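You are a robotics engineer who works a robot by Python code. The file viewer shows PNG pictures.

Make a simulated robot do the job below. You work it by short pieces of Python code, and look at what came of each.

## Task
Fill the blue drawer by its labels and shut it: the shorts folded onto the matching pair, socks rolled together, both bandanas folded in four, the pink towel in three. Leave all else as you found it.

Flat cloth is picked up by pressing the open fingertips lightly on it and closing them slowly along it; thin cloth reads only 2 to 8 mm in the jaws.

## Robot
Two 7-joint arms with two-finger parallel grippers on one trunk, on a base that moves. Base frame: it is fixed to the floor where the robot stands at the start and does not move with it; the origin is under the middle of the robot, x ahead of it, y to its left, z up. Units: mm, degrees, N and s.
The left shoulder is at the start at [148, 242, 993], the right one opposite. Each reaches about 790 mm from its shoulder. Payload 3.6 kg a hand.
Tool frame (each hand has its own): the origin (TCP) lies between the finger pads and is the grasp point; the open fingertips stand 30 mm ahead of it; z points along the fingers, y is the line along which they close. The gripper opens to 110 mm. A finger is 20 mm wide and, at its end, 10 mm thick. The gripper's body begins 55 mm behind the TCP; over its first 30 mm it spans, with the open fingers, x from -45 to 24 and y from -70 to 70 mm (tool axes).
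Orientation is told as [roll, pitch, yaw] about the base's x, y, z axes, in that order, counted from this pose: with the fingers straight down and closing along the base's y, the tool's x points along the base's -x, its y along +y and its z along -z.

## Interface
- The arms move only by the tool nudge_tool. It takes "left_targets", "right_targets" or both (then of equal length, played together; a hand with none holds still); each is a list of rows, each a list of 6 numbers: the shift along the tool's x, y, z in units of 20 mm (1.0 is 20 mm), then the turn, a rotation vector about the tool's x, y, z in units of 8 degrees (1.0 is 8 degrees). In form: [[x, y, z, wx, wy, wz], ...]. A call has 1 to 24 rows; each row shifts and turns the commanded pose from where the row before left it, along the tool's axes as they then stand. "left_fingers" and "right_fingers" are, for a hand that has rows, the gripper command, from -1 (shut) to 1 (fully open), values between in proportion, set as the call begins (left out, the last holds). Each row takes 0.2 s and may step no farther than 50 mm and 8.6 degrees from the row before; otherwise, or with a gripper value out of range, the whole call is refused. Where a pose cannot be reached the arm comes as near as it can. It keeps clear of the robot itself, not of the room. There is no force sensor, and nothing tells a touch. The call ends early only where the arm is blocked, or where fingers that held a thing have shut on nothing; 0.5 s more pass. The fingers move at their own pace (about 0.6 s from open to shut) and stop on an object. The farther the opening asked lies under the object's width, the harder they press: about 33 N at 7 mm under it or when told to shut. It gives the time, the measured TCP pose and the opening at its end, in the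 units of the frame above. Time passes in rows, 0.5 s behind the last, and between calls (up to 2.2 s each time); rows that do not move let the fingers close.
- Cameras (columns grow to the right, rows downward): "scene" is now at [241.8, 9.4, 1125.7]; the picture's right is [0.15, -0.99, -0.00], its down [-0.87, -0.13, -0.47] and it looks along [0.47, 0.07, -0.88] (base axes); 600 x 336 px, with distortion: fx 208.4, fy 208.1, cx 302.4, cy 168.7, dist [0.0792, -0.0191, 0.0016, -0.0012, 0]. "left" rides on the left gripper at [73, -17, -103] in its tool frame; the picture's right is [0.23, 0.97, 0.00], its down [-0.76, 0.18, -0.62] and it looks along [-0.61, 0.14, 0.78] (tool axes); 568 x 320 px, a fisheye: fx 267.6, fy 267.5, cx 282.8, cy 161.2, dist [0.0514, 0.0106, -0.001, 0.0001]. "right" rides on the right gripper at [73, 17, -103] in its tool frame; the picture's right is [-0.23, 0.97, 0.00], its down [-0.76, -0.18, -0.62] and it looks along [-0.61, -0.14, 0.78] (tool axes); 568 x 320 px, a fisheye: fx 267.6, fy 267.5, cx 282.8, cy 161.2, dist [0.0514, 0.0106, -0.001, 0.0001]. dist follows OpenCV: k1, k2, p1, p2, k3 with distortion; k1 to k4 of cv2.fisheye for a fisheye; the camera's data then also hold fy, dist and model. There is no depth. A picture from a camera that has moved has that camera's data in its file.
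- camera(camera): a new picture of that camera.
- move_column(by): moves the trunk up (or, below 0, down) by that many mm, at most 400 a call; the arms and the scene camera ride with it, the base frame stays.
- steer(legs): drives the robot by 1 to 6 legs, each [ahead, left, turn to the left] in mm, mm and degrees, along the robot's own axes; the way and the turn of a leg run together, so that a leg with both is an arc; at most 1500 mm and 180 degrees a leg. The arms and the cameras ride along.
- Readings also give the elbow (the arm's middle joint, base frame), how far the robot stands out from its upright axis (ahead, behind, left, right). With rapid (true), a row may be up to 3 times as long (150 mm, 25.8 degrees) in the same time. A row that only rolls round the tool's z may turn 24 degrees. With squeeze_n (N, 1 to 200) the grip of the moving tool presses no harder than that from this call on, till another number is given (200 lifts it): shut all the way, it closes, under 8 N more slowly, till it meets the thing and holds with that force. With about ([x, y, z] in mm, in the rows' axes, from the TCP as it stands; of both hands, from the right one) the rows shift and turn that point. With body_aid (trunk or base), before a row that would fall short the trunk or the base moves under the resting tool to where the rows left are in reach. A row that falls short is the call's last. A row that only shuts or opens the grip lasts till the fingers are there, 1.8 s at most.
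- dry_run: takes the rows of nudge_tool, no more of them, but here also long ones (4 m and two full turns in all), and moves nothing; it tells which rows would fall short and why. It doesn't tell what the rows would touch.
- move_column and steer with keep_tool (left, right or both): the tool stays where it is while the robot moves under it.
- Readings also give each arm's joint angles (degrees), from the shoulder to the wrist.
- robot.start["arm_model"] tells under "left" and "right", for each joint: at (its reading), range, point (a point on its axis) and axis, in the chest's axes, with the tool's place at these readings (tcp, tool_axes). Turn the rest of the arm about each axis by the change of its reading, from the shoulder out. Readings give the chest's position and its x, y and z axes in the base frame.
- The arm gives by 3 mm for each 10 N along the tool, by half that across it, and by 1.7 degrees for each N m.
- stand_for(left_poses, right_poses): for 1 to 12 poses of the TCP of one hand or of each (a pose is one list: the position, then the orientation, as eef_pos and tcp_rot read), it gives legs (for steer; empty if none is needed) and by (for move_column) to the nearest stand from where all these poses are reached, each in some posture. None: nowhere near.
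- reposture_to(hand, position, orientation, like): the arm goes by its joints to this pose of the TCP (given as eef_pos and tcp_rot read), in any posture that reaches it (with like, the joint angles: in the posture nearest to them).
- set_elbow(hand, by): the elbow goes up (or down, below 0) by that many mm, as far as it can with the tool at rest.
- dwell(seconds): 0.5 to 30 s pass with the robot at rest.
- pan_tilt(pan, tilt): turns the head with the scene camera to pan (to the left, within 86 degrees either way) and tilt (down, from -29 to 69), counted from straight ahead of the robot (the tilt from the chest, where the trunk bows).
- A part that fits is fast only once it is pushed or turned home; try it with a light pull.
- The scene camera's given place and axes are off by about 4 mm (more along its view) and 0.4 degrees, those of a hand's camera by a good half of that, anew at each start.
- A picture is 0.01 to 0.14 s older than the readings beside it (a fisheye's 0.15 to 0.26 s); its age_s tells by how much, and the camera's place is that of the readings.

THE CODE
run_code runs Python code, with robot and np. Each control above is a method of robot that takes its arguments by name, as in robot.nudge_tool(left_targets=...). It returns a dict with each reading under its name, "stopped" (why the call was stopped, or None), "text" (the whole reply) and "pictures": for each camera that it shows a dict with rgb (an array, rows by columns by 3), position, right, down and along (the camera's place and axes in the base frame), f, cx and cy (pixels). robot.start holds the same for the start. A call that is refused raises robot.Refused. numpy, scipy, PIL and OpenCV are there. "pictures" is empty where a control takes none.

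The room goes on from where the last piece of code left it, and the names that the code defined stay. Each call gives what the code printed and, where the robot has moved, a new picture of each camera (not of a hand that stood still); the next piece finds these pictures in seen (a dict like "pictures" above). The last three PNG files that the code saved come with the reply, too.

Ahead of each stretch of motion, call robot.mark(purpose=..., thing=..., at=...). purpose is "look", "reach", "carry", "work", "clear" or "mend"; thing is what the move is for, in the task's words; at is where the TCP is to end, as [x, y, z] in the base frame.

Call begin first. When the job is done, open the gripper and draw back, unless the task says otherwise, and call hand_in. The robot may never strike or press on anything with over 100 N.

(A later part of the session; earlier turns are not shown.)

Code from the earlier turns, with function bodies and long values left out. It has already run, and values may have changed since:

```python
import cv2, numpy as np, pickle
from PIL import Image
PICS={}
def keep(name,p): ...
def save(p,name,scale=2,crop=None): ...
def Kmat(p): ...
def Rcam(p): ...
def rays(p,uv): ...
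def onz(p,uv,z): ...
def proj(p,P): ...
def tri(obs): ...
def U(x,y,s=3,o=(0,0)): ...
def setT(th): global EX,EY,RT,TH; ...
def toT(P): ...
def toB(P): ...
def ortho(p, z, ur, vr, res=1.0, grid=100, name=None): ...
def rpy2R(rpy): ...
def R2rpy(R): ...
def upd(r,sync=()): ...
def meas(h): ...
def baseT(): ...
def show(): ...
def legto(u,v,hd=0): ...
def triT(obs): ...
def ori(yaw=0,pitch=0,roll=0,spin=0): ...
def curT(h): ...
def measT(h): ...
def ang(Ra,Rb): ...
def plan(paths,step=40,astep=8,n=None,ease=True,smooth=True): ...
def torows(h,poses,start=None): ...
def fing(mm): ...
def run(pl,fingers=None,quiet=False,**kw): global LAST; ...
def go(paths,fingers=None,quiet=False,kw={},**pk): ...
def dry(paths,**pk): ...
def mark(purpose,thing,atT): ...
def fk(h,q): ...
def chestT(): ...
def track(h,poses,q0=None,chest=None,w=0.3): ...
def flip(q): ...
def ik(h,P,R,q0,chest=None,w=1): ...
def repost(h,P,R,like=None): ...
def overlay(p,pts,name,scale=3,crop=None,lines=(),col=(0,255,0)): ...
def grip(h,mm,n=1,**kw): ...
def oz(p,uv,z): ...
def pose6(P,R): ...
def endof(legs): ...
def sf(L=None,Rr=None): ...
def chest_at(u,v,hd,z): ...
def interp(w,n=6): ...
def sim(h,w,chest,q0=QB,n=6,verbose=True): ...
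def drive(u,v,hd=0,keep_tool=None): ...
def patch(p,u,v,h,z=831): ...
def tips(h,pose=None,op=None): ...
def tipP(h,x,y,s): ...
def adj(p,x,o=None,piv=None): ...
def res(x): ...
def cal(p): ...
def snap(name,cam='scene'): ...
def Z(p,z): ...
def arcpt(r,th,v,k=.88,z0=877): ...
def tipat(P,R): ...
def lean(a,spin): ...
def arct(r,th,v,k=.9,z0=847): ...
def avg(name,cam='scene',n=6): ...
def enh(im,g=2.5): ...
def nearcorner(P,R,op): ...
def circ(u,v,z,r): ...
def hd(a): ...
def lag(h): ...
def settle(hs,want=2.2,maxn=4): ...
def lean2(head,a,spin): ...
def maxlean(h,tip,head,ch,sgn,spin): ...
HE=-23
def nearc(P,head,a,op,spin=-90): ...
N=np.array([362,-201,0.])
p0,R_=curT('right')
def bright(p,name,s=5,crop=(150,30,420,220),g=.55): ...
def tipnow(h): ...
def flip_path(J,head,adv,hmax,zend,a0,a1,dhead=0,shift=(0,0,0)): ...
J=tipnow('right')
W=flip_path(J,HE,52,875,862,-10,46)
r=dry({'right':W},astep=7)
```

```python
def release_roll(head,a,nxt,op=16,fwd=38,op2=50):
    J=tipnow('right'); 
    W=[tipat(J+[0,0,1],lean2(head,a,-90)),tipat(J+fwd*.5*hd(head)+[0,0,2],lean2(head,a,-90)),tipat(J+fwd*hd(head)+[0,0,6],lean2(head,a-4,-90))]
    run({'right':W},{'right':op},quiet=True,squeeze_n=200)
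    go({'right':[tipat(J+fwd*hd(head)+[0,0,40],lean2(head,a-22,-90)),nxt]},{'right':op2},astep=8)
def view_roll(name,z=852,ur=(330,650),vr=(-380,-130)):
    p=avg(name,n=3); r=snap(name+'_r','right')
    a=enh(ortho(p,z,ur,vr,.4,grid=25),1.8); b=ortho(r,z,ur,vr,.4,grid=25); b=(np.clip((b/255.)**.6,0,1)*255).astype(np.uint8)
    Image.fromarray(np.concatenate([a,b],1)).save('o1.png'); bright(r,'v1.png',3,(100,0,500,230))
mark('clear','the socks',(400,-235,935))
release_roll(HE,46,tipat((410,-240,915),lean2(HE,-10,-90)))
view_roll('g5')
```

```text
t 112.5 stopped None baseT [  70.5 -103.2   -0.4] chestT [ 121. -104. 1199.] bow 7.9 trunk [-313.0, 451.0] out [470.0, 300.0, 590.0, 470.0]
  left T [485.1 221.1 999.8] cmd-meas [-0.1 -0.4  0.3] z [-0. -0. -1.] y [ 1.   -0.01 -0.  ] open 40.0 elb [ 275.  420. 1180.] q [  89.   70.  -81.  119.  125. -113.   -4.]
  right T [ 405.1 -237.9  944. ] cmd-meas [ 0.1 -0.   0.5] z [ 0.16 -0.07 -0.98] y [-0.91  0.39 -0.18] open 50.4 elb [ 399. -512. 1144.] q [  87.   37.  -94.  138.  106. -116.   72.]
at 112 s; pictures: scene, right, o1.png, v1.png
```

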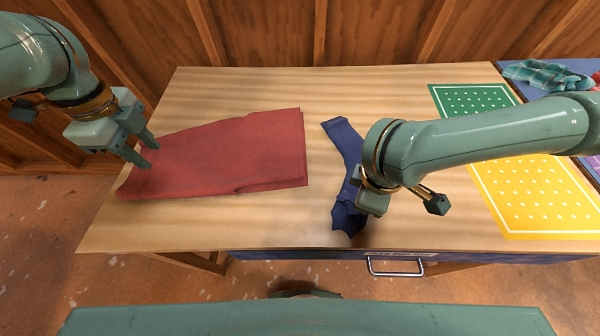

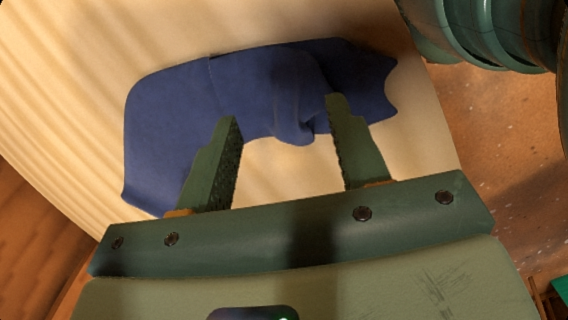

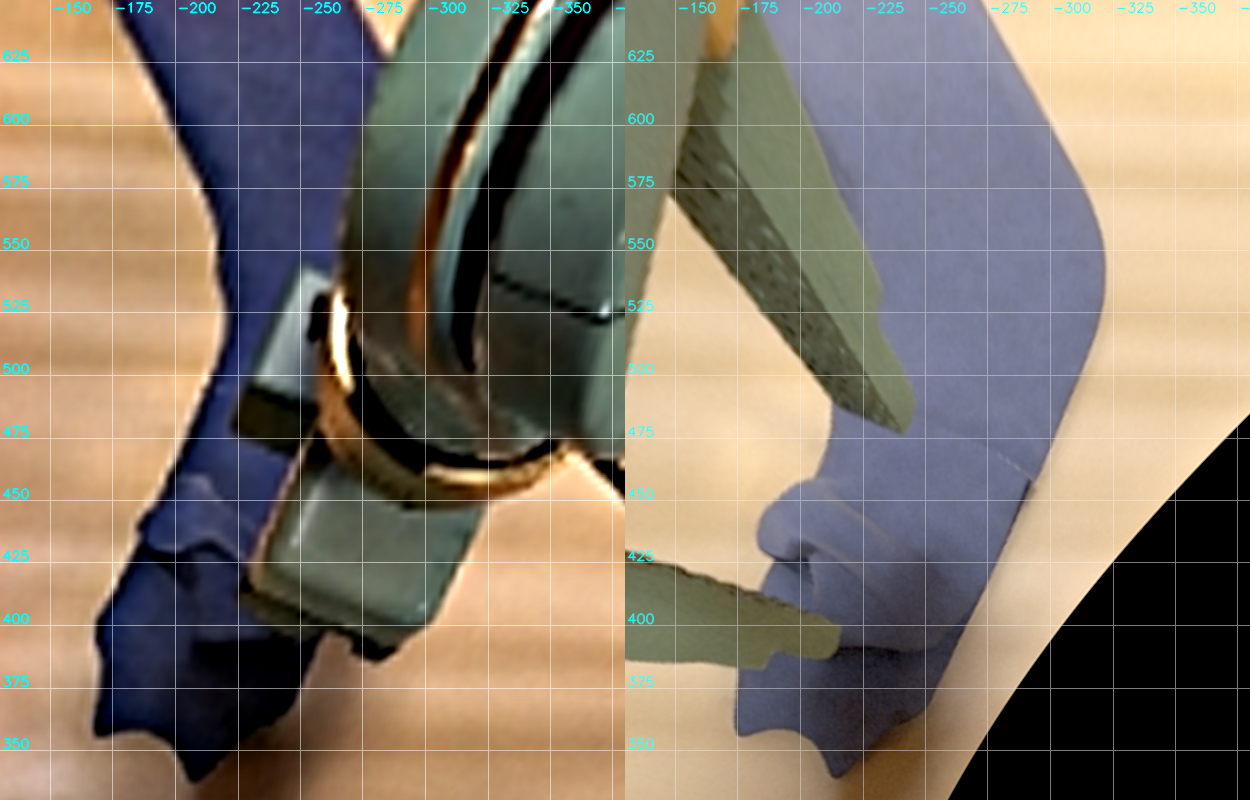

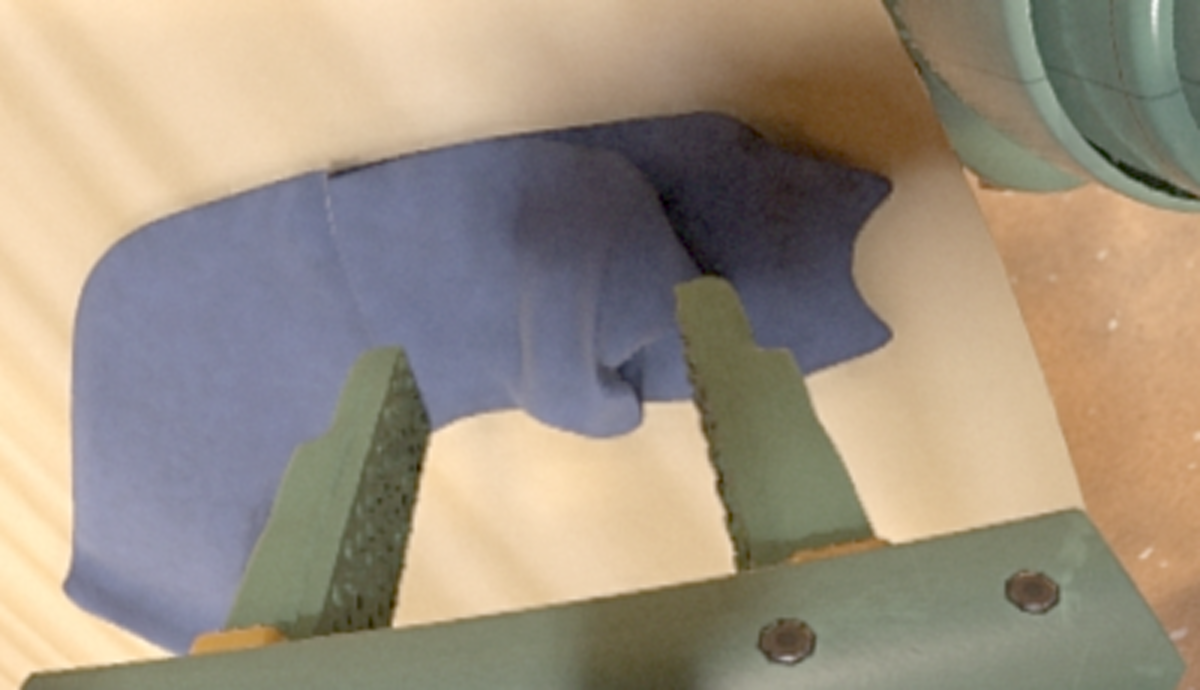

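```python
r=avg('g5_r','right',8); im=(np.clip((r['rgb']/255.)**.6,0,1)*255).astype(np.uint8)
im=cv2.resize(im[25:165,190:410],None,fx=7,fy=7,interpolation=cv2.INTER_CUBIC).astype(np.float32); b=cv2.GaussianBlur(im,(0,0),40)
Image.fromarray(np.clip(b+(im-b)*2.2,0,255).astype(np.uint8)).save('v1.png')
bright(PICS['g1_r'],'v2.png',6,(190,25,410,165))
```

```text
at 112 s; pictures: v1.png, v2.png
```

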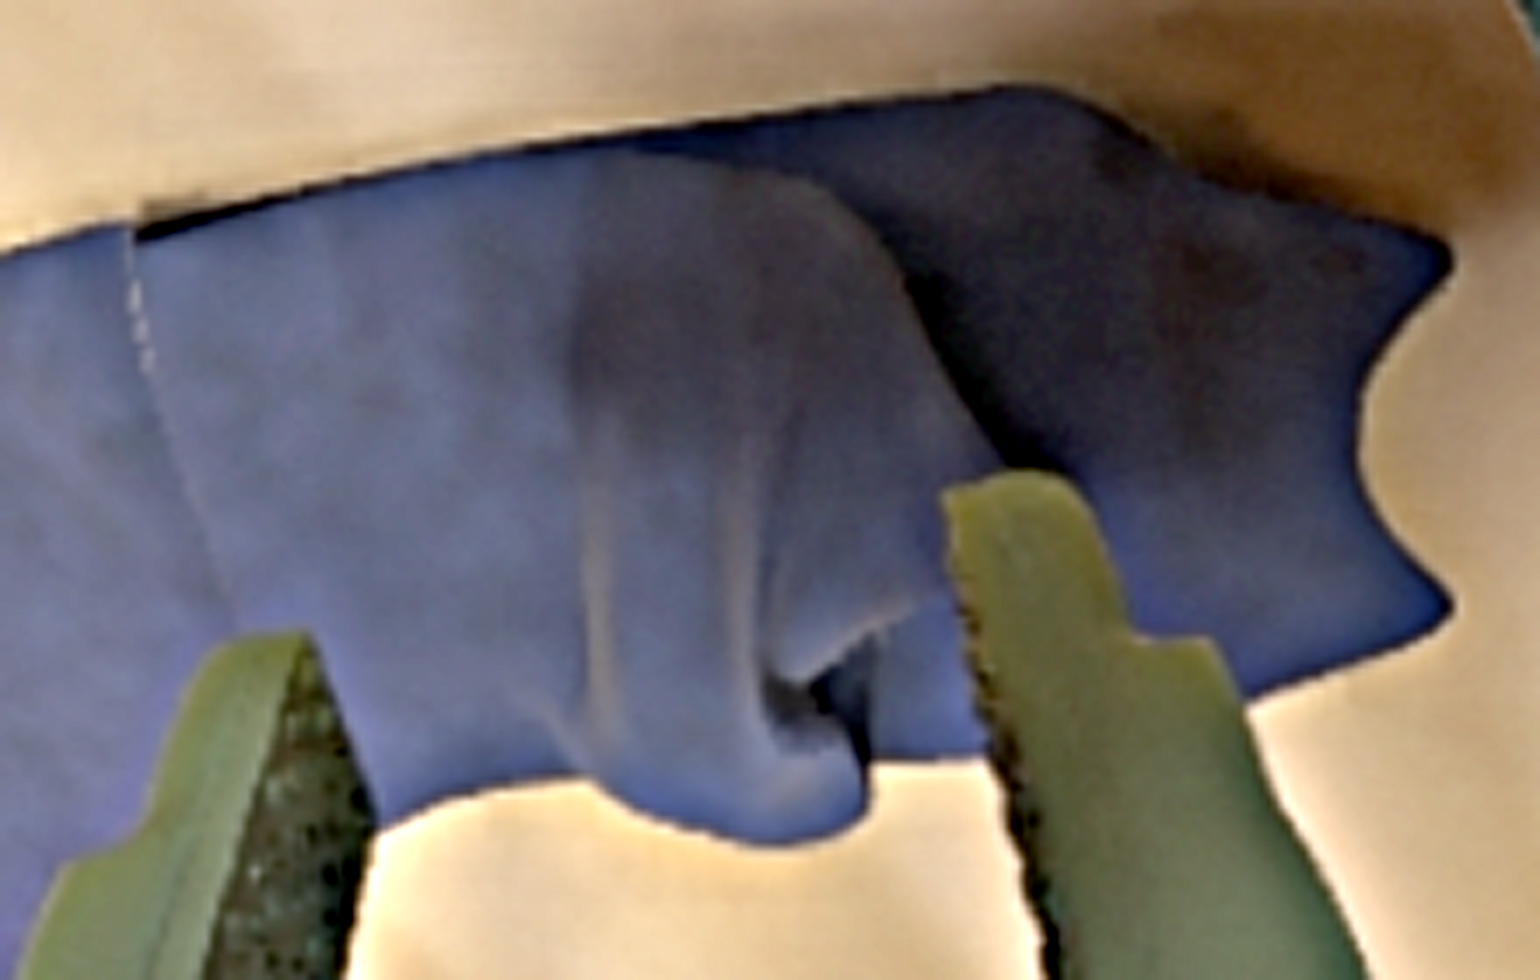

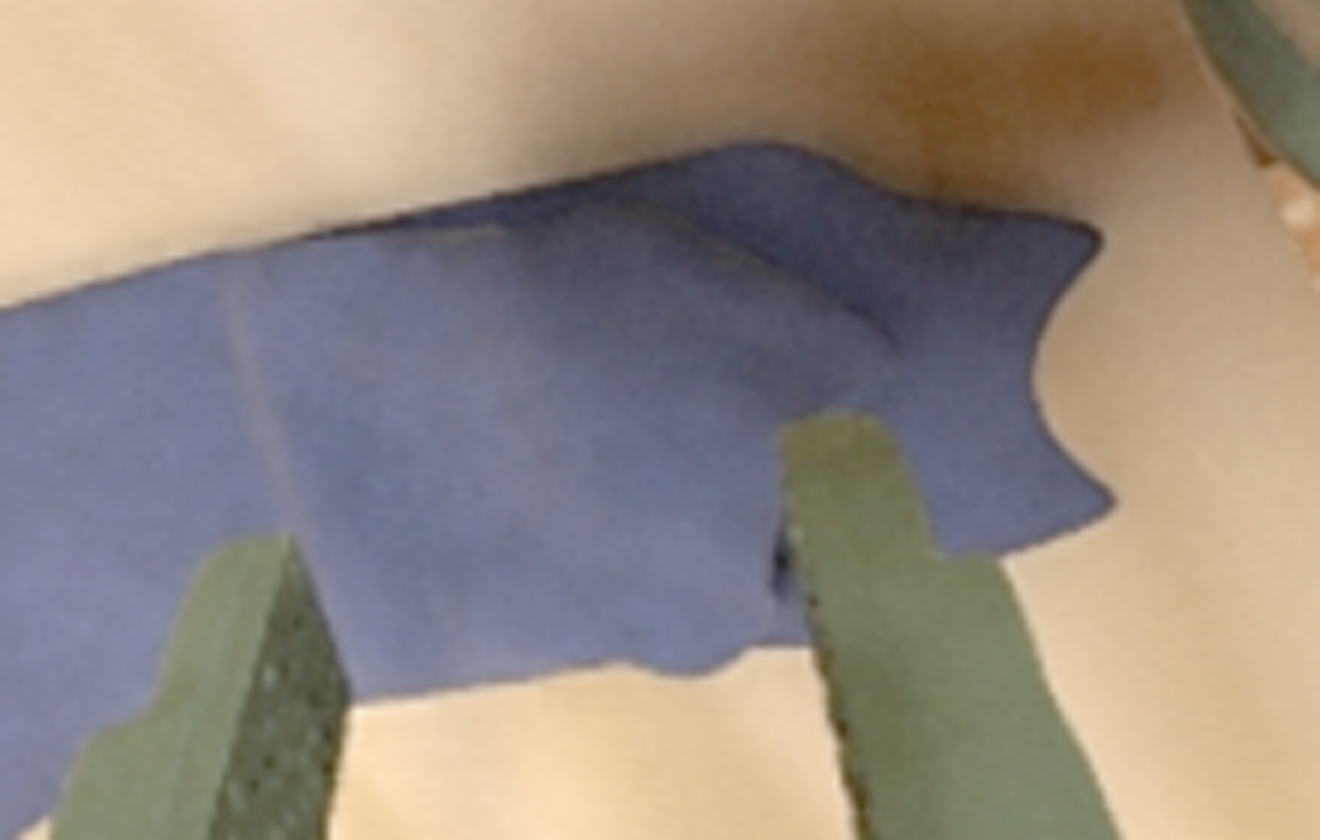

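```python
SP={'left':90,'right':-90}; SG={'left':1,'right':-1}
def lat(head): return hd(head+90)
ch=chest_at(40,-215,0,1200)
for h in('left','right'):
    o=SG[h]*14*lat(HE)
    sim(h,[tipat(np.array([380,-212,848])+o,lean2(HE,-12,SP[h])),tipat(np.array([415,-226,848])+o,lean2(HE,-30,SP[h])),tipat(np.array([470,-250,865])+o,lean2(HE,48,SP[h]))],ch)
mark('reach','the socks',(400,-238,944))
drive(40,-215,0,keep_tool='right')
go({'left':[((440,20,975),lean2(-15,-15,90))]},{'left':36},step=45)
view_roll('g6',z=848)
```

```text
left [  77.   19.  -98.  123.   86. -105.   25.] err 0.0 0.0 elb [ 392.  103. 1085.]
    left [  70.   21.  -99.  125.   61. -105.   27.] err 0.0 0.0 elb [ 374.  114. 1052.]
    left [  73.  -11.  -68.   16.  162. -162.   -3.] err 66.1 25.3 elb [ 389.  -58. 1083.]
    right [  85.    9. -106.  118.   96. -109.   80.] err 0.0 0.0 elb [ 412. -480. 1118.]
    right [  88.    3. -115.  117.   92. -119.   94.] err 0.0 0.0 elb [ 417. -447. 1134.]
    right [  74.   14.  -82.   58.  156. -123.   19.] err 0.0 0.0 elb [ 395. -504. 1076.]
t 115.6 stopped None baseT [  45.7 -215.     0.5] chestT [  90. -215. 1200.] bow 7.8 trunk [-313.0, 450.0] out [470.0, 280.0, 590.0, 350.0]
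  left T [ 453.3  113.3 1000.1] cmd-meas [0. 0. 0.] z [-0. -0. -1.] y [ 1. -0. -0.] open 40.0 elb [ 242.  310. 1181.] q [  89.   70.  -81.  119.  125. -113.   -4.]
  right T [ 406.1 -236.8  944.5] cmd-meas [0. 0. 0.] z [ 0.16 -0.07 -0.99] y [-0.91  0.38 -0.17] open 50.4 elb [ 415. -510. 1145.] q [  88.   15.  -94.  118.  110. -116.   75.]
t 116.8 stopped None baseT [  45.7 -215.     0.5] chestT [  91. -214. 1200.] bow 7.8 trunk [-313.0, 450.0] out [440.0, 280.0, 570.0, 350.0]
  left T [439.4  19.9 975. ] cmd-meas [0.6 0.1 0. ] z [ 0.25 -0.07 -0.97] y [ 0.93 -0.25  0.26] open 35.6 elb [ 268.  294. 1153.] q [  80.   64.  -79.  135.  100. -100.   -3.]
  right T [ 406.2 -236.7  944.5] cmd-meas [-0.1 -0.1  0. ] z [ 0.16 -0.07 -0.99] y [-0.91  0.38 -0.17] open 50.4 elb [ 415. -510. 1145.] q [  88.   16.  -94.  118.  110. -116.   75.]
at 117 s; pictures: scene, left, o1.png, v1.png
```

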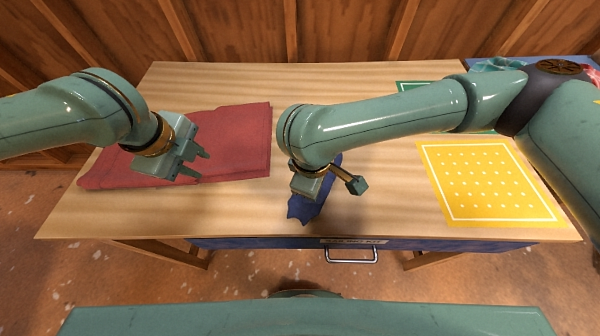

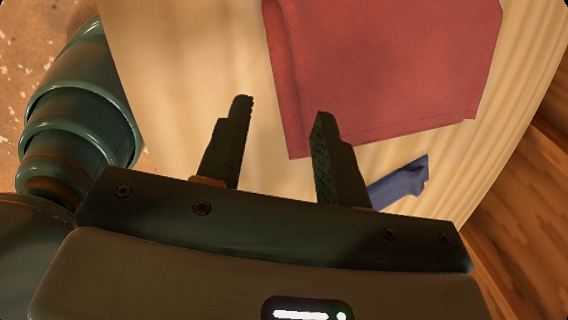

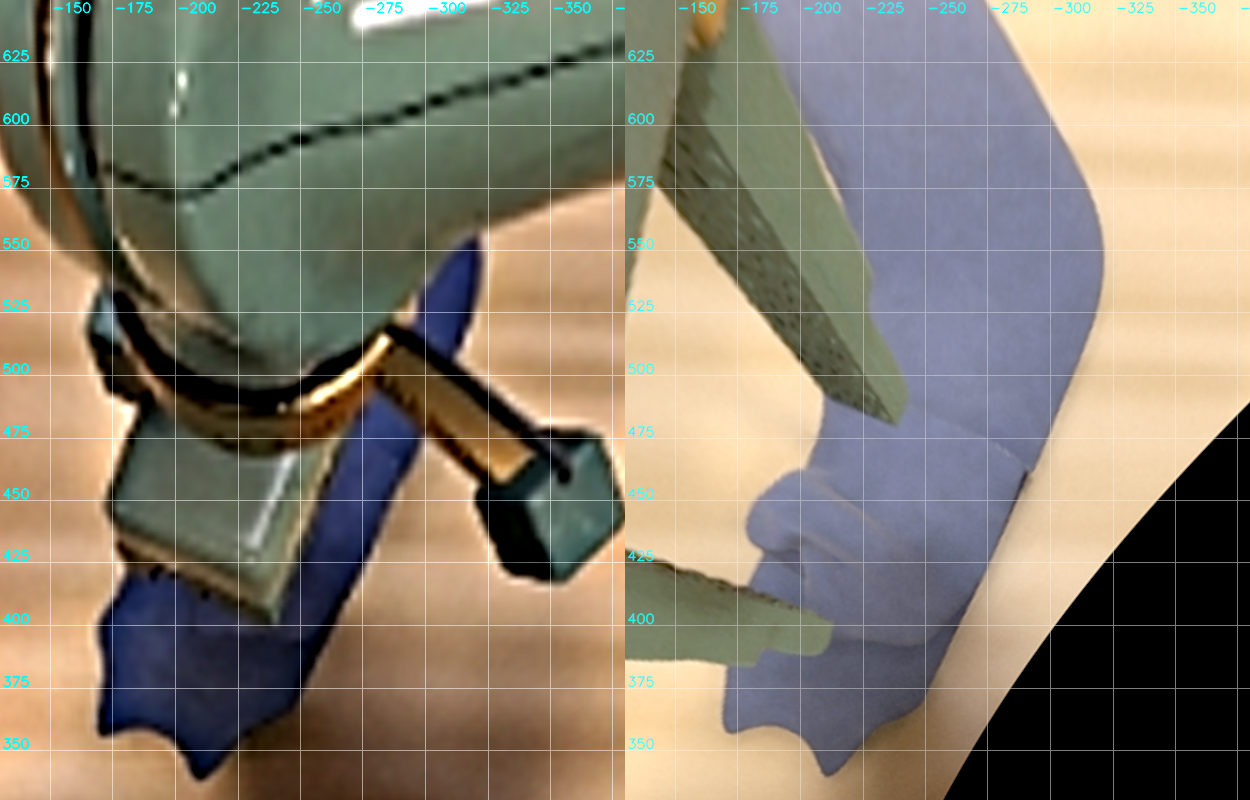

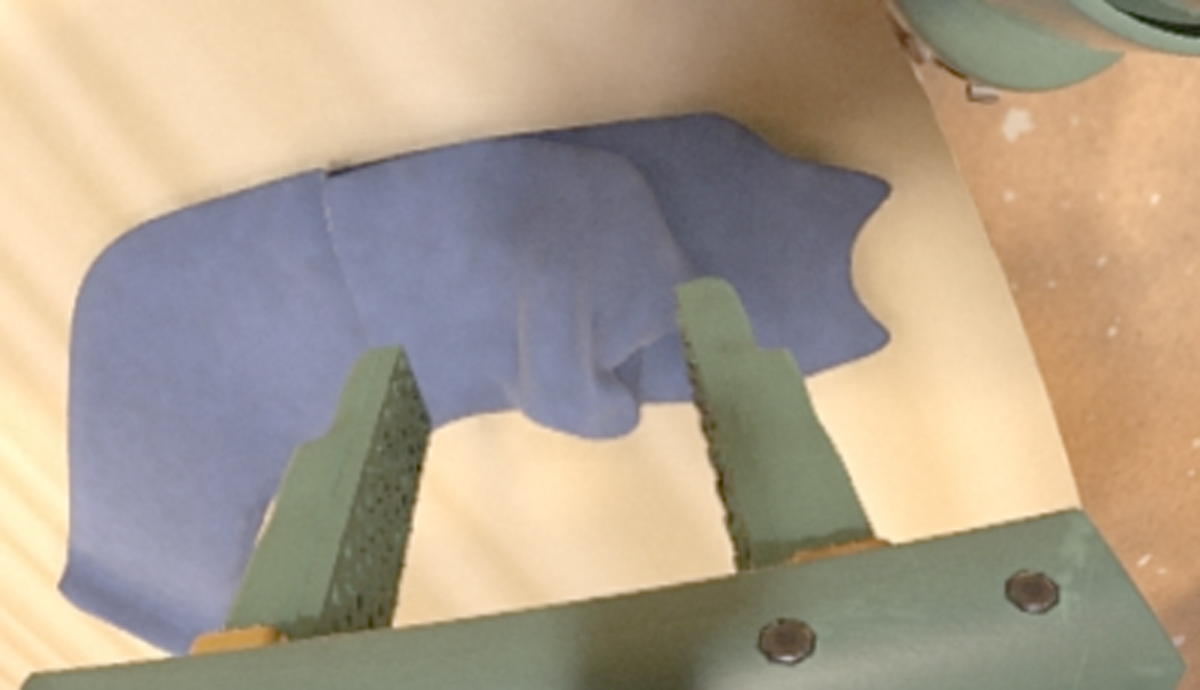

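```python
N=np.array([357,-205,0.])
mark('reach','the socks',nearc(Z(N,843),HE,-6,54)[0])
go({'right':[nearc(Z(N,868),HE,-6,54),nearc(Z(N,843),HE,-6,54)]},{'right':54},step=22,quiet=True)
settle(('right',),want=3)
p0,R_=curT('right'); mark('work','the socks',p0)
go({'right':[(p0+[0,0,-1.5],lean2(HE,-10,-90))]},{'right':0},n=4,ease=False,kw={'squeeze_n':20})
bright(snap('g7_r','right'),'v1.png',4)
```

```text
lag {'right': 2.1} z {'right': np.float64(877.8)}
t 119.9 stopped None baseT [  45.7 -215.     0.5] chestT [  91. -214. 1200.] bow 7.8 trunk [-313.0, 450.0] out [440.0, 280.0, 570.0, 330.0]
  left T [439.6  20.4 975. ] cmd-meas [ 0.4 -0.4  0. ] z [ 0.25 -0.07 -0.97] y [ 0.93 -0.25  0.26] open 35.6 elb [ 267.  295. 1153.] q [  80.   64.  -79.  135.  100. -100.   -4.]
  right T [ 379.1 -213.8  876.2] cmd-meas [-0.2 -0.5 -2. ] z [ 0.15 -0.07 -0.99] y [-0.91  0.39 -0.17] open 5.0 elb [ 404. -484. 1092.] q [  79.   11.  -99.  115.   98. -114.   77.]
at 120 s; pictures: scene, right, v1.png
```

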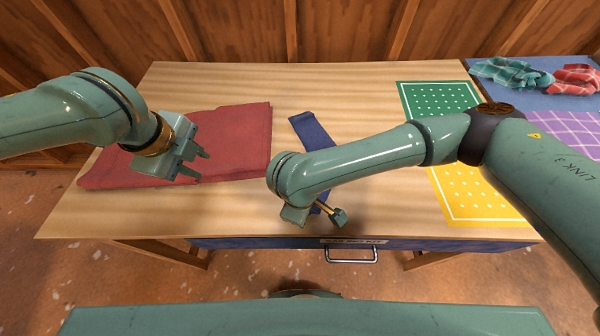

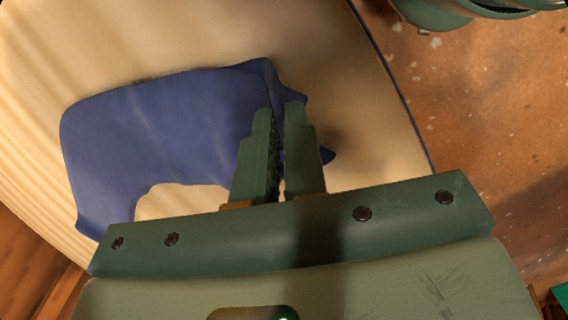

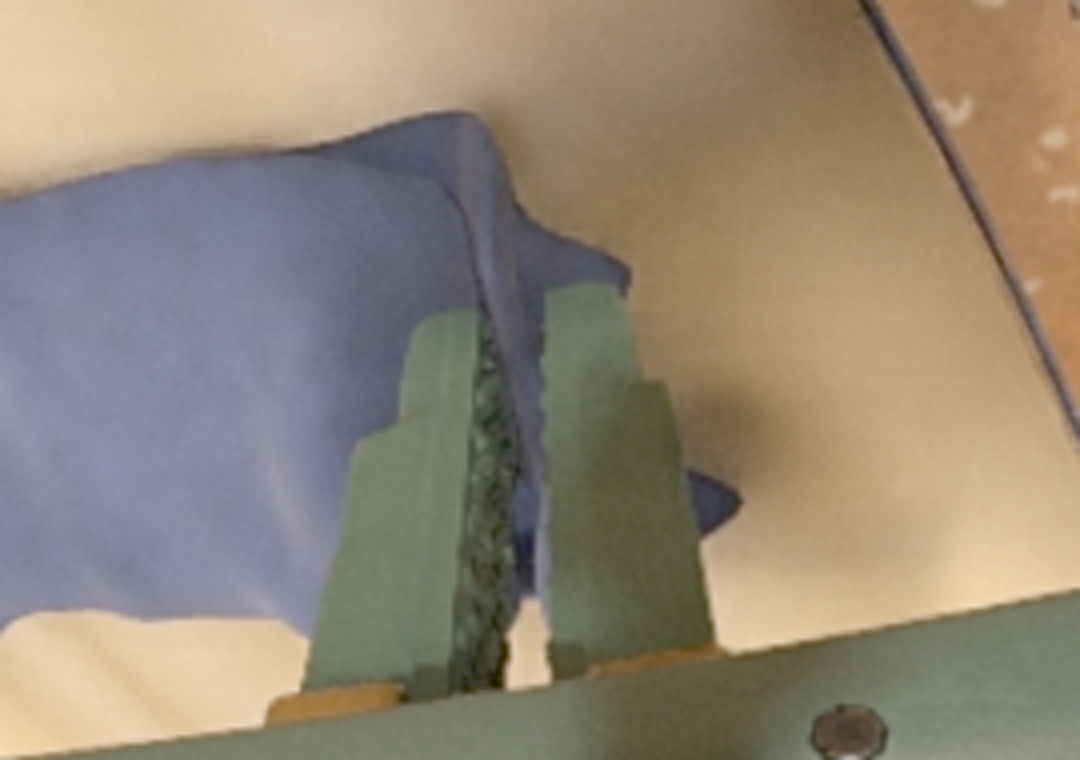

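```python
def flip_path(h,J,head,adv,hmax,zend,a0,a1,dhead=0,shift=(0,0,0)):
    W=[]
    for f,hz in((.2,.7),(.5,1.),(.8,.8),(1.,None)):
        z=zend if hz is None else (J[2]+(hmax-J[2])*hz if f<=.5 else zend+(hmax-zend)*hz)
        s=adv*(1-np.cos(np.pi*f))/2
        W.append(tipat(Z(J+s*hd(head+dhead/2)+np.array(shift)*f,z),lean2(head+dhead*f,a0+(a1-a0)*f,SP[h])))
    return W
J=tipnow('right'); W=flip_path('right',J,HE,68,882,864,-10,48)
r=dry({'right':W},astep=7)
if 'every row' in r['text']:
    mark('work','the socks',W[-1][0]); go({'right':W},astep=7,quiet=True)
    WL=[nearc((385,-90,915),HE+3,-28,36,90),nearc((385,-178,893),HE,-30,36,90)]
    r=dry({'left':WL},step=35)
    if 'every row' in r['text']:
        mark('reach','the socks',WL[-1][0]); go({'left':WL},step=35)
def view2(name,z=855,ur=(330,600),vr=(-350,-130),hs=('left','right')):
    p=avg(name,n=3); ims=[enh(ortho(p,z,ur,vr,.4,grid=25),1.8)]; raw=[]
    for h in hs:
        r=snap(name+'_'+h[0],h); b=ortho(r,z,ur,vr,.4,grid=25); ims.append((np.clip((b/255.)**.6,0,1)*255).astype(np.uint8))
        raw.append((np.clip((r['rgb'][0:220,130:440]/255.)**.6,0,1)*255).astype(np.uint8))
    Image.fromarray(np.concatenate(ims,1)).save('o1.png'); save(np.concatenate(raw,1),'v1.png',3)
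view2('g8')
```

```text
rows 10 every row is in reach
rows 8 left hand would fall short: row 3, 4 (row 3: joint 4 at its end (1 is at the shoulder); short by 20.0 mm and 2.0 degrees; another posture of the arm reaches the last pose; with body_aid the robot looks for a place from which the rows are in reach)
at 122 s; pictures: scene, right, o1.png, v1.png
```

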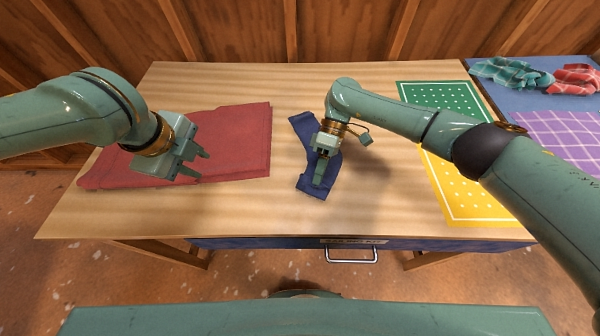

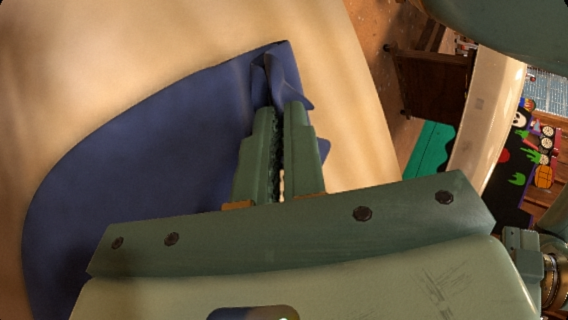

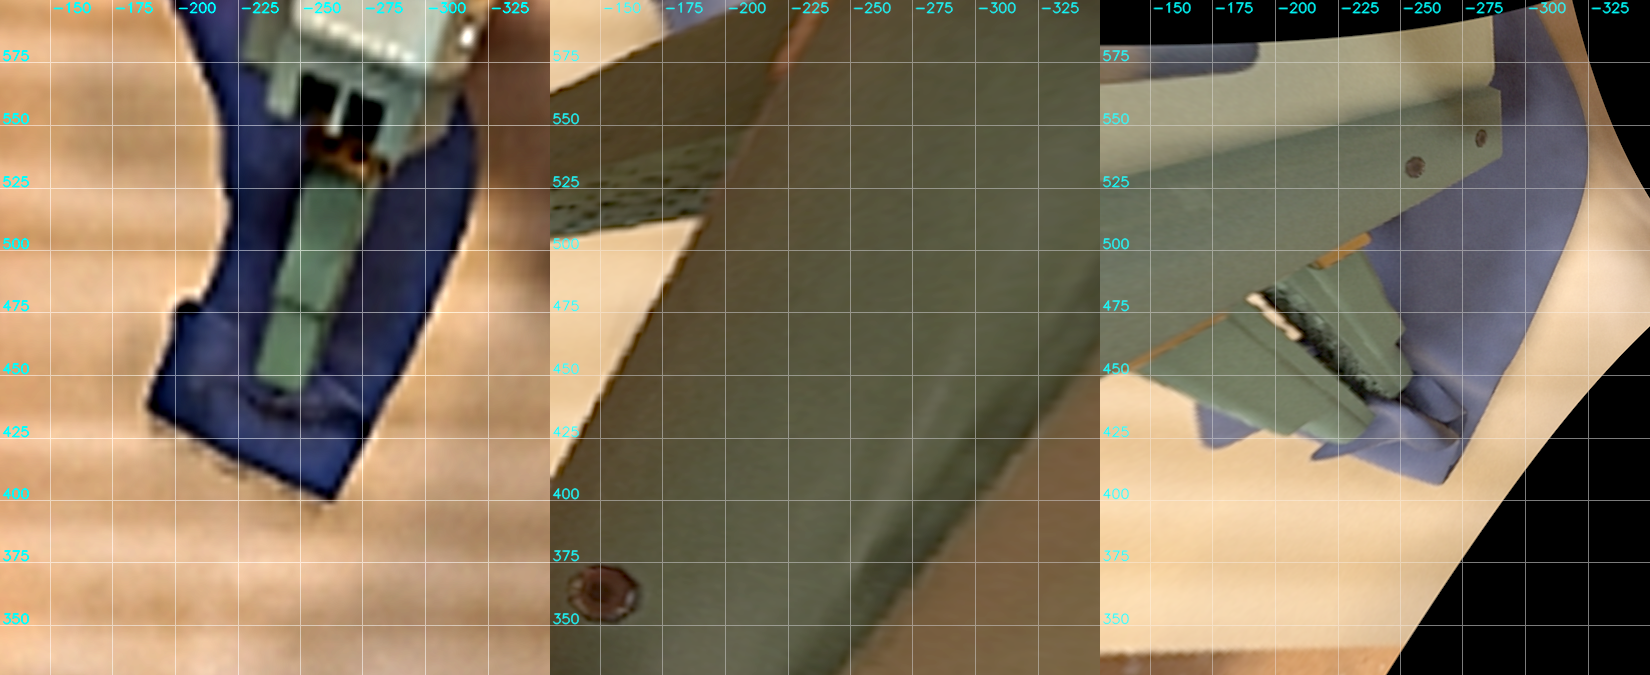

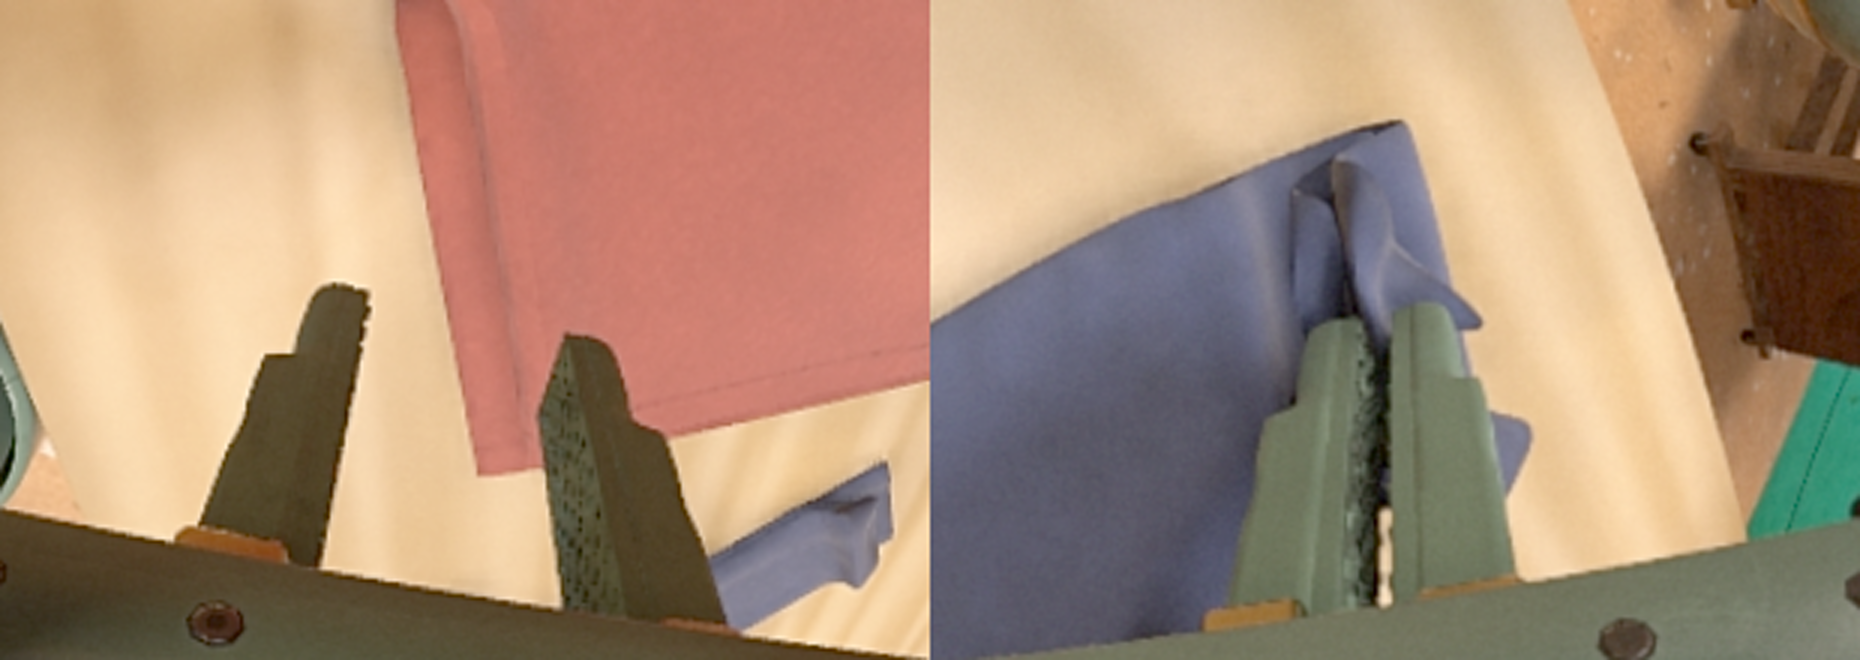

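```python
N=np.array([422,-203,0.])
WL=[nearc((440,-100,915),-20,-16,28,90),nearc(Z(N-14*hd(HE)+12*lat(HE),872),HE,-26,28,90),nearc(Z(N-2*hd(HE),852),HE,-26,28,90),nearc(Z(N,842),HE,-26,28,90)]
r=dry({'left':WL},step=28)
if 'every row' in r['text']:
    mark('reach','the socks',WL[-1][0]); go({'left':WL},{'left':28},step=28,kw={'squeeze_n':200},quiet=True)
    settle(('left',),want=2.5); show()
view2('g9')
```

```text
rows 11 every row is in reach
lag {'left': 1.6} z {'left': np.float64(876.7)}
t 125.0 stopped None baseT [  45.7 -215.     0.5] chestT [  90. -214. 1200.] bow 7.8 trunk [-313.0, 450.0] out [600.0, 280.0, 390.0, 360.0]
  left T [ 421.3 -202.5  876.7] cmd-meas [ 0.2 -0.2 -1.6] z [ 0.41 -0.17 -0.9 ] y [ 0.83 -0.35  0.44] open 27.7 elb [ 373.  117. 1054.] q [  70.   22.  -94.  122.   67. -104.   21.]
  right T [ 466.3 -251.2  883.7] cmd-meas [ 0.4 -0.4  0.4] z [-0.68  0.29 -0.67] y [-0.62  0.26  0.74] open 4.7 elb [ 391. -505. 1066.] q [  72.   14.  -80.   64.  152. -119.   22.]
at 125 s; pictures: scene, left, o1.png, v1.png
```

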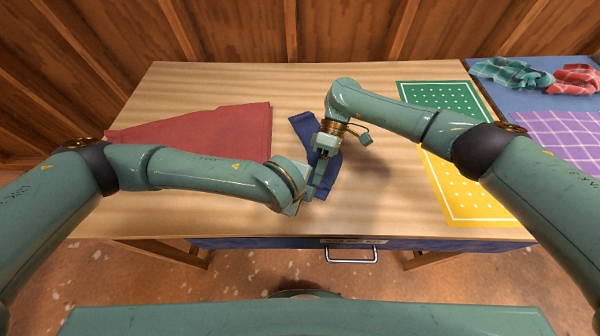

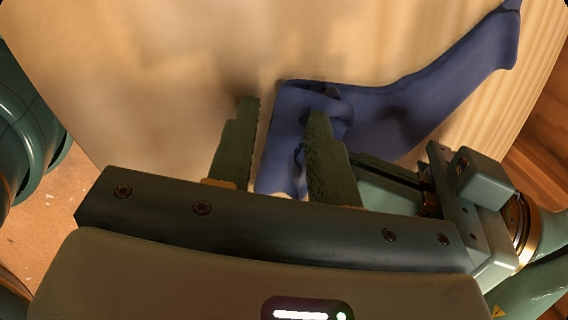

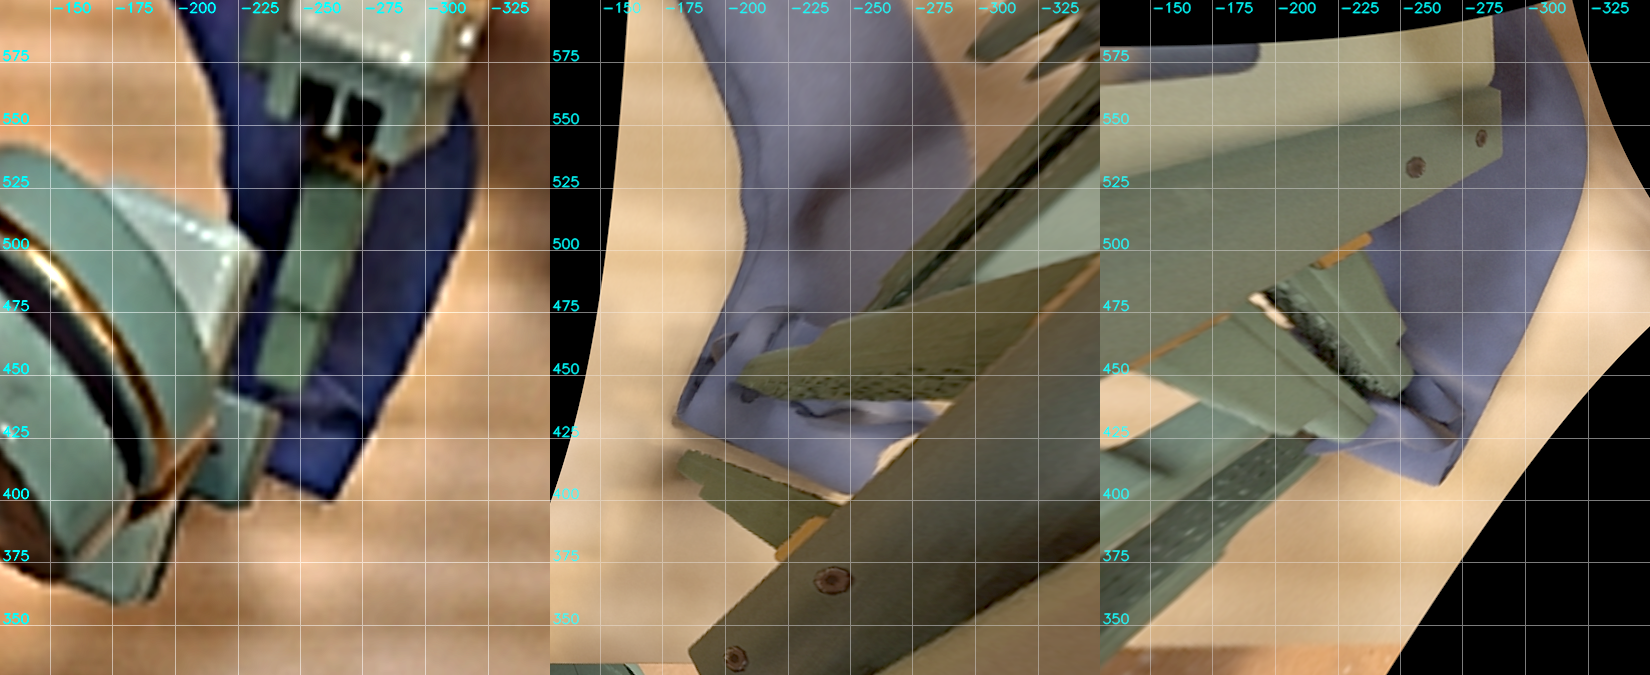

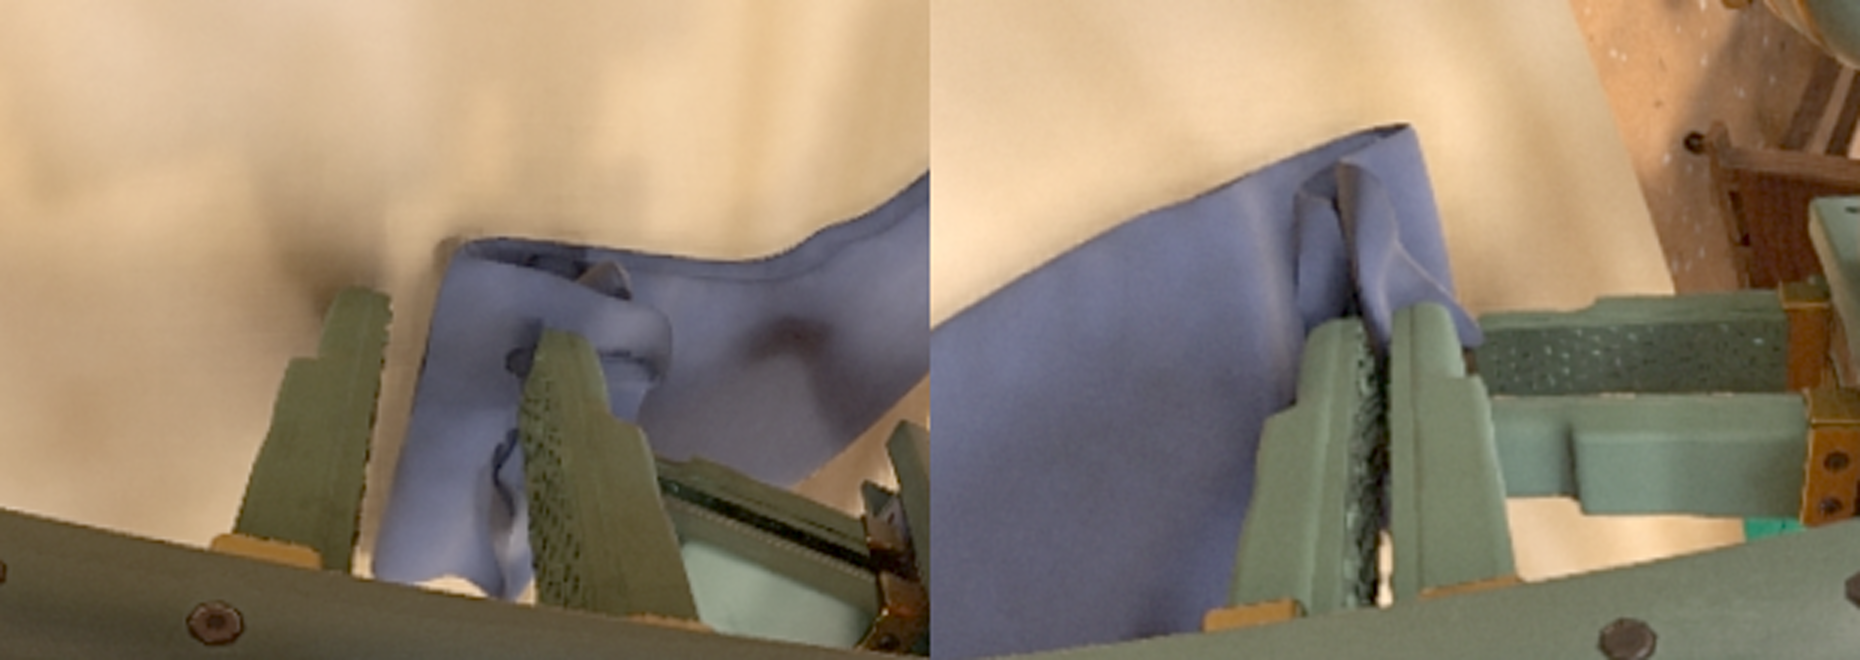

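```python
N2=N+5*hd(HE)
mark('work','the socks',curT('left')[0])
go({'left':[nearc(Z(N2,843.5),HE,-26,32,90)]},{'left':32},quiet=True)
Jc=N2+15*hd(HE)
go({'left':[tipat(Z(Jc,846),lean2(HE,-20,90))]},{'left':0},n=3,ease=False,kw={'squeeze_n':20})
view2('g10')
```

```text
t 126.9 stopped None baseT [  45.7 -215.     0.5] chestT [  91. -215. 1200.] bow 7.8 trunk [-313.0, 450.0] out [600.0, 280.0, 380.0, 360.0]
  left T [ 431.  -207.1  877.4] cmd-meas [-0.1  0.3 -3.2] z [ 0.32 -0.14 -0.94] y [ 0.86 -0.37  0.35] open 3.2 elb [ 381.  108. 1063.] q [  72.   20.  -93.  118.   76. -104.   17.]
  right T [ 466.8 -251.7  882.9] cmd-meas [-0.   0.1  1.2] z [-0.68  0.29 -0.67] y [-0.62  0.27  0.74] open 4.7 elb [ 392. -503. 1066.] q [  72.   14.  -81.   64.  152. -120.   23.]
at 127 s; pictures: scene, left, o1.png, v1.png
```

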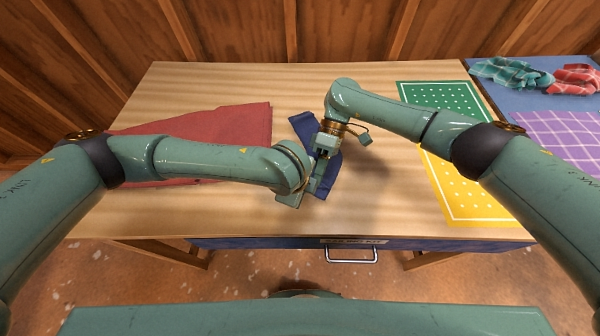

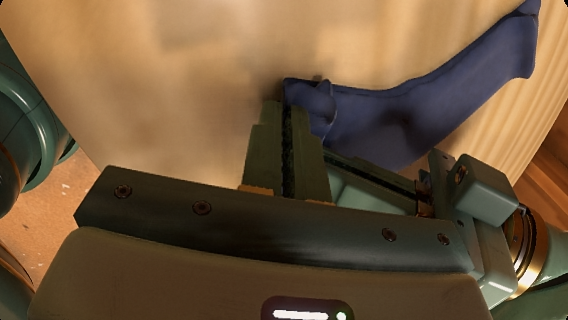

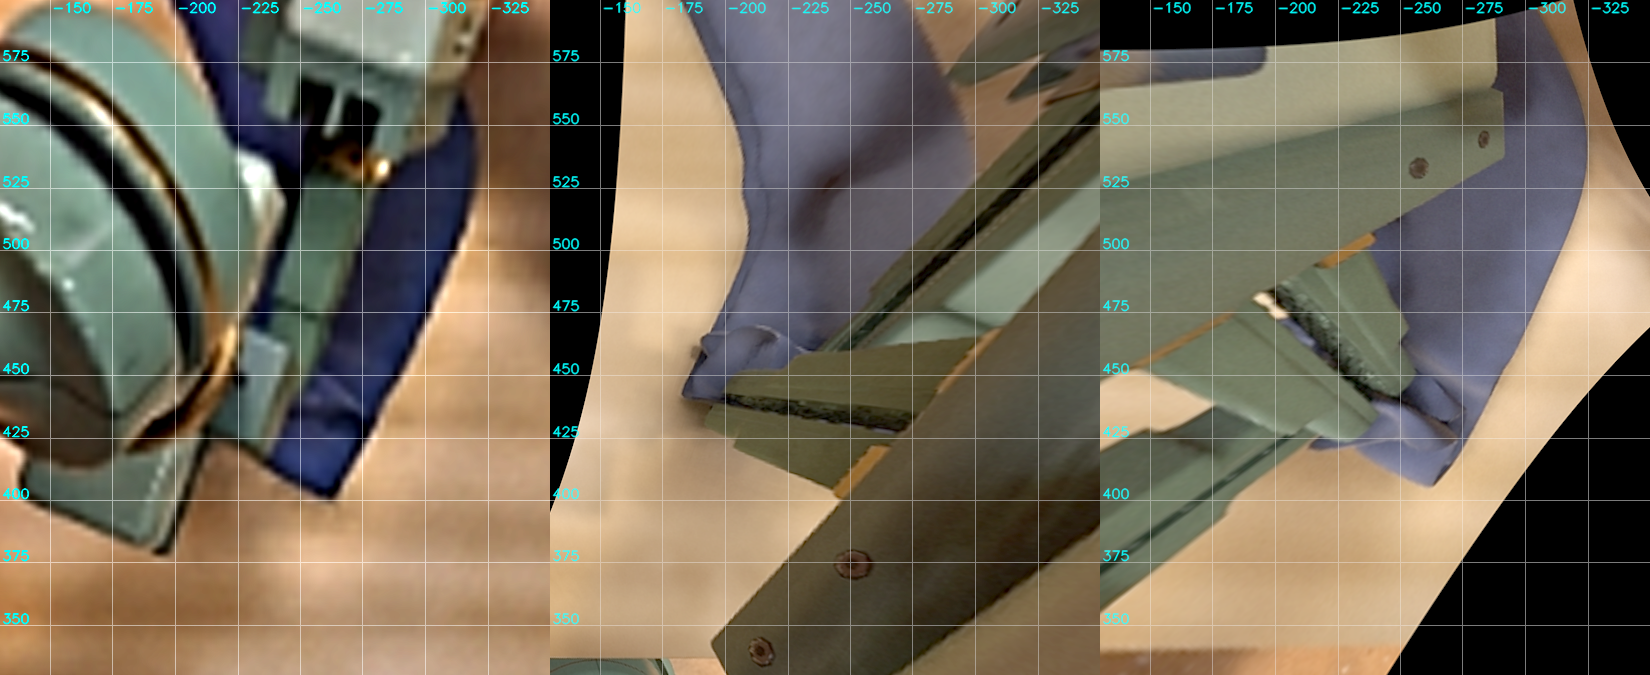

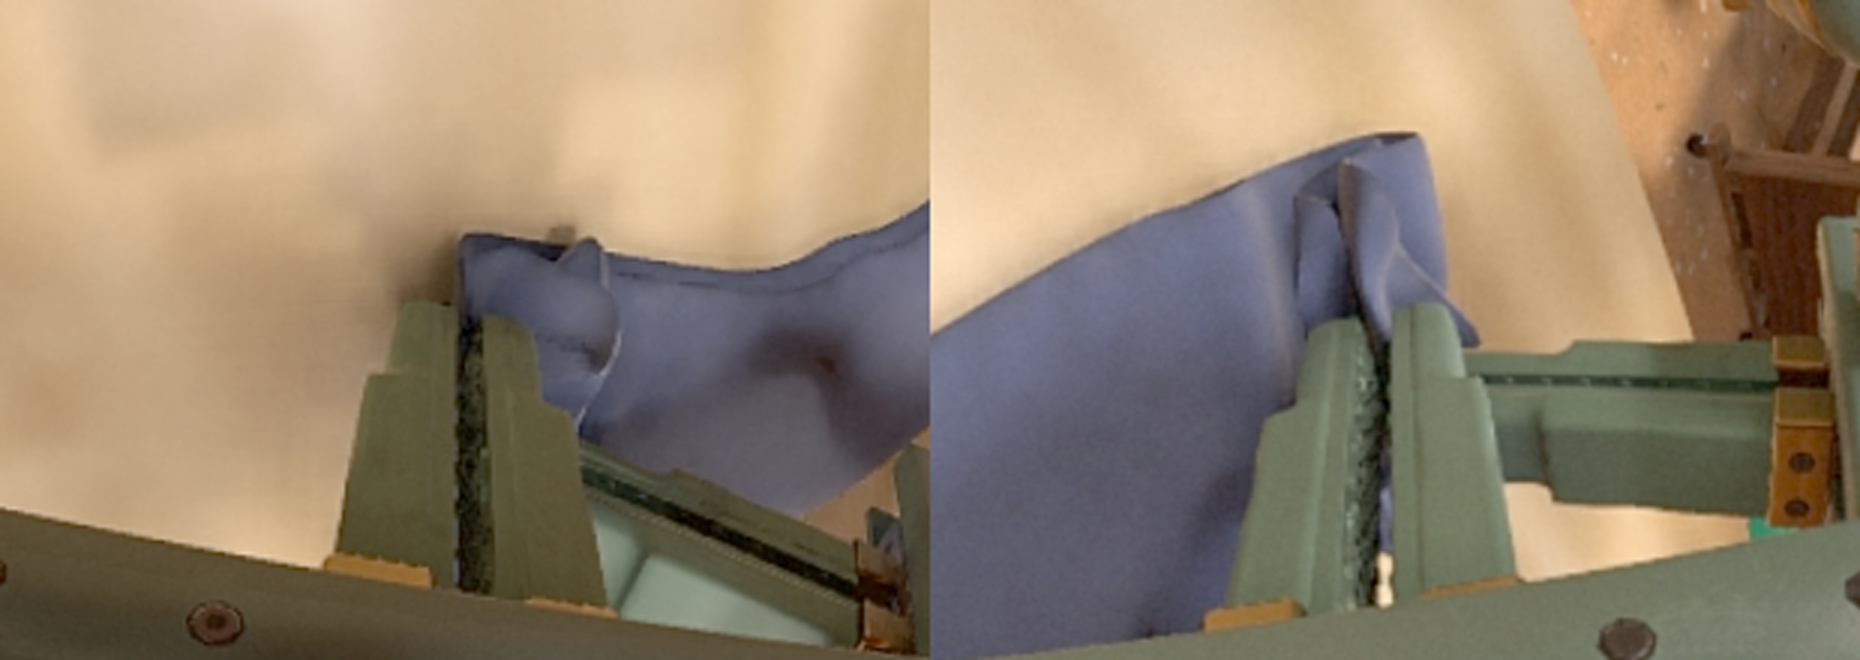

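```python
def release_out(h,head,a,op=15,fwd=36,side=150):
    J=tipnow(h); s=SP[h]; o=SG[h]*lat(head)
    W=[tipat(J+[0,0,1]+2*hd(head),lean2(head,a,s)),tipat(J+fwd*.5*hd(head)+[0,0,3],lean2(head,a,s)),tipat(J+fwd*hd(head)+[0,0,10]+4*o,lean2(head,a-3,s))]
    run({h:W},{h:op},quiet=True,squeeze_n=200)
    return J,o
mark('clear','the socks',(420,-400,950))
J,o=release_out('right',HE,48)
W=[tipat(J+40*hd(HE)+70*o+[0,0,35],lean2(HE,32,-90)),tipat((450,-420,925),lean2(-15,-5,-90))]
r=dry({'right':W})
if 'every row' in r['text']: go({'right':W},{'right':34})
view2('g11',hs=('left',))
```

```text
rows 8 every row is in reach
t 130.2 stopped None baseT [  45.7 -215.     0.5] chestT [  90. -215. 1200.] bow 7.8 trunk [-313.0, 450.0] out [460.0, 280.0, 380.0, 530.0]
  left T [ 431.1 -207.   876. ] cmd-meas [-0.1  0.2 -1.8] z [ 0.32 -0.13 -0.94] y [ 0.86 -0.37  0.35] open 2.9 elb [ 380.  108. 1063.] q [  72.   20.  -93.  117.   76. -103.   17.]
  right T [ 447.  -419.4  955.3] cmd-meas [ 0.4  0.1 -0.4] z [ 0.09 -0.02 -1.  ] y [-0.96  0.26 -0.09] open 33.8 elb [ 317. -681. 1127.] q [  77.   51.  -77.  126.  111. -116.   36.]
at 130 s; pictures: scene, right, o1.png, v1.png
```

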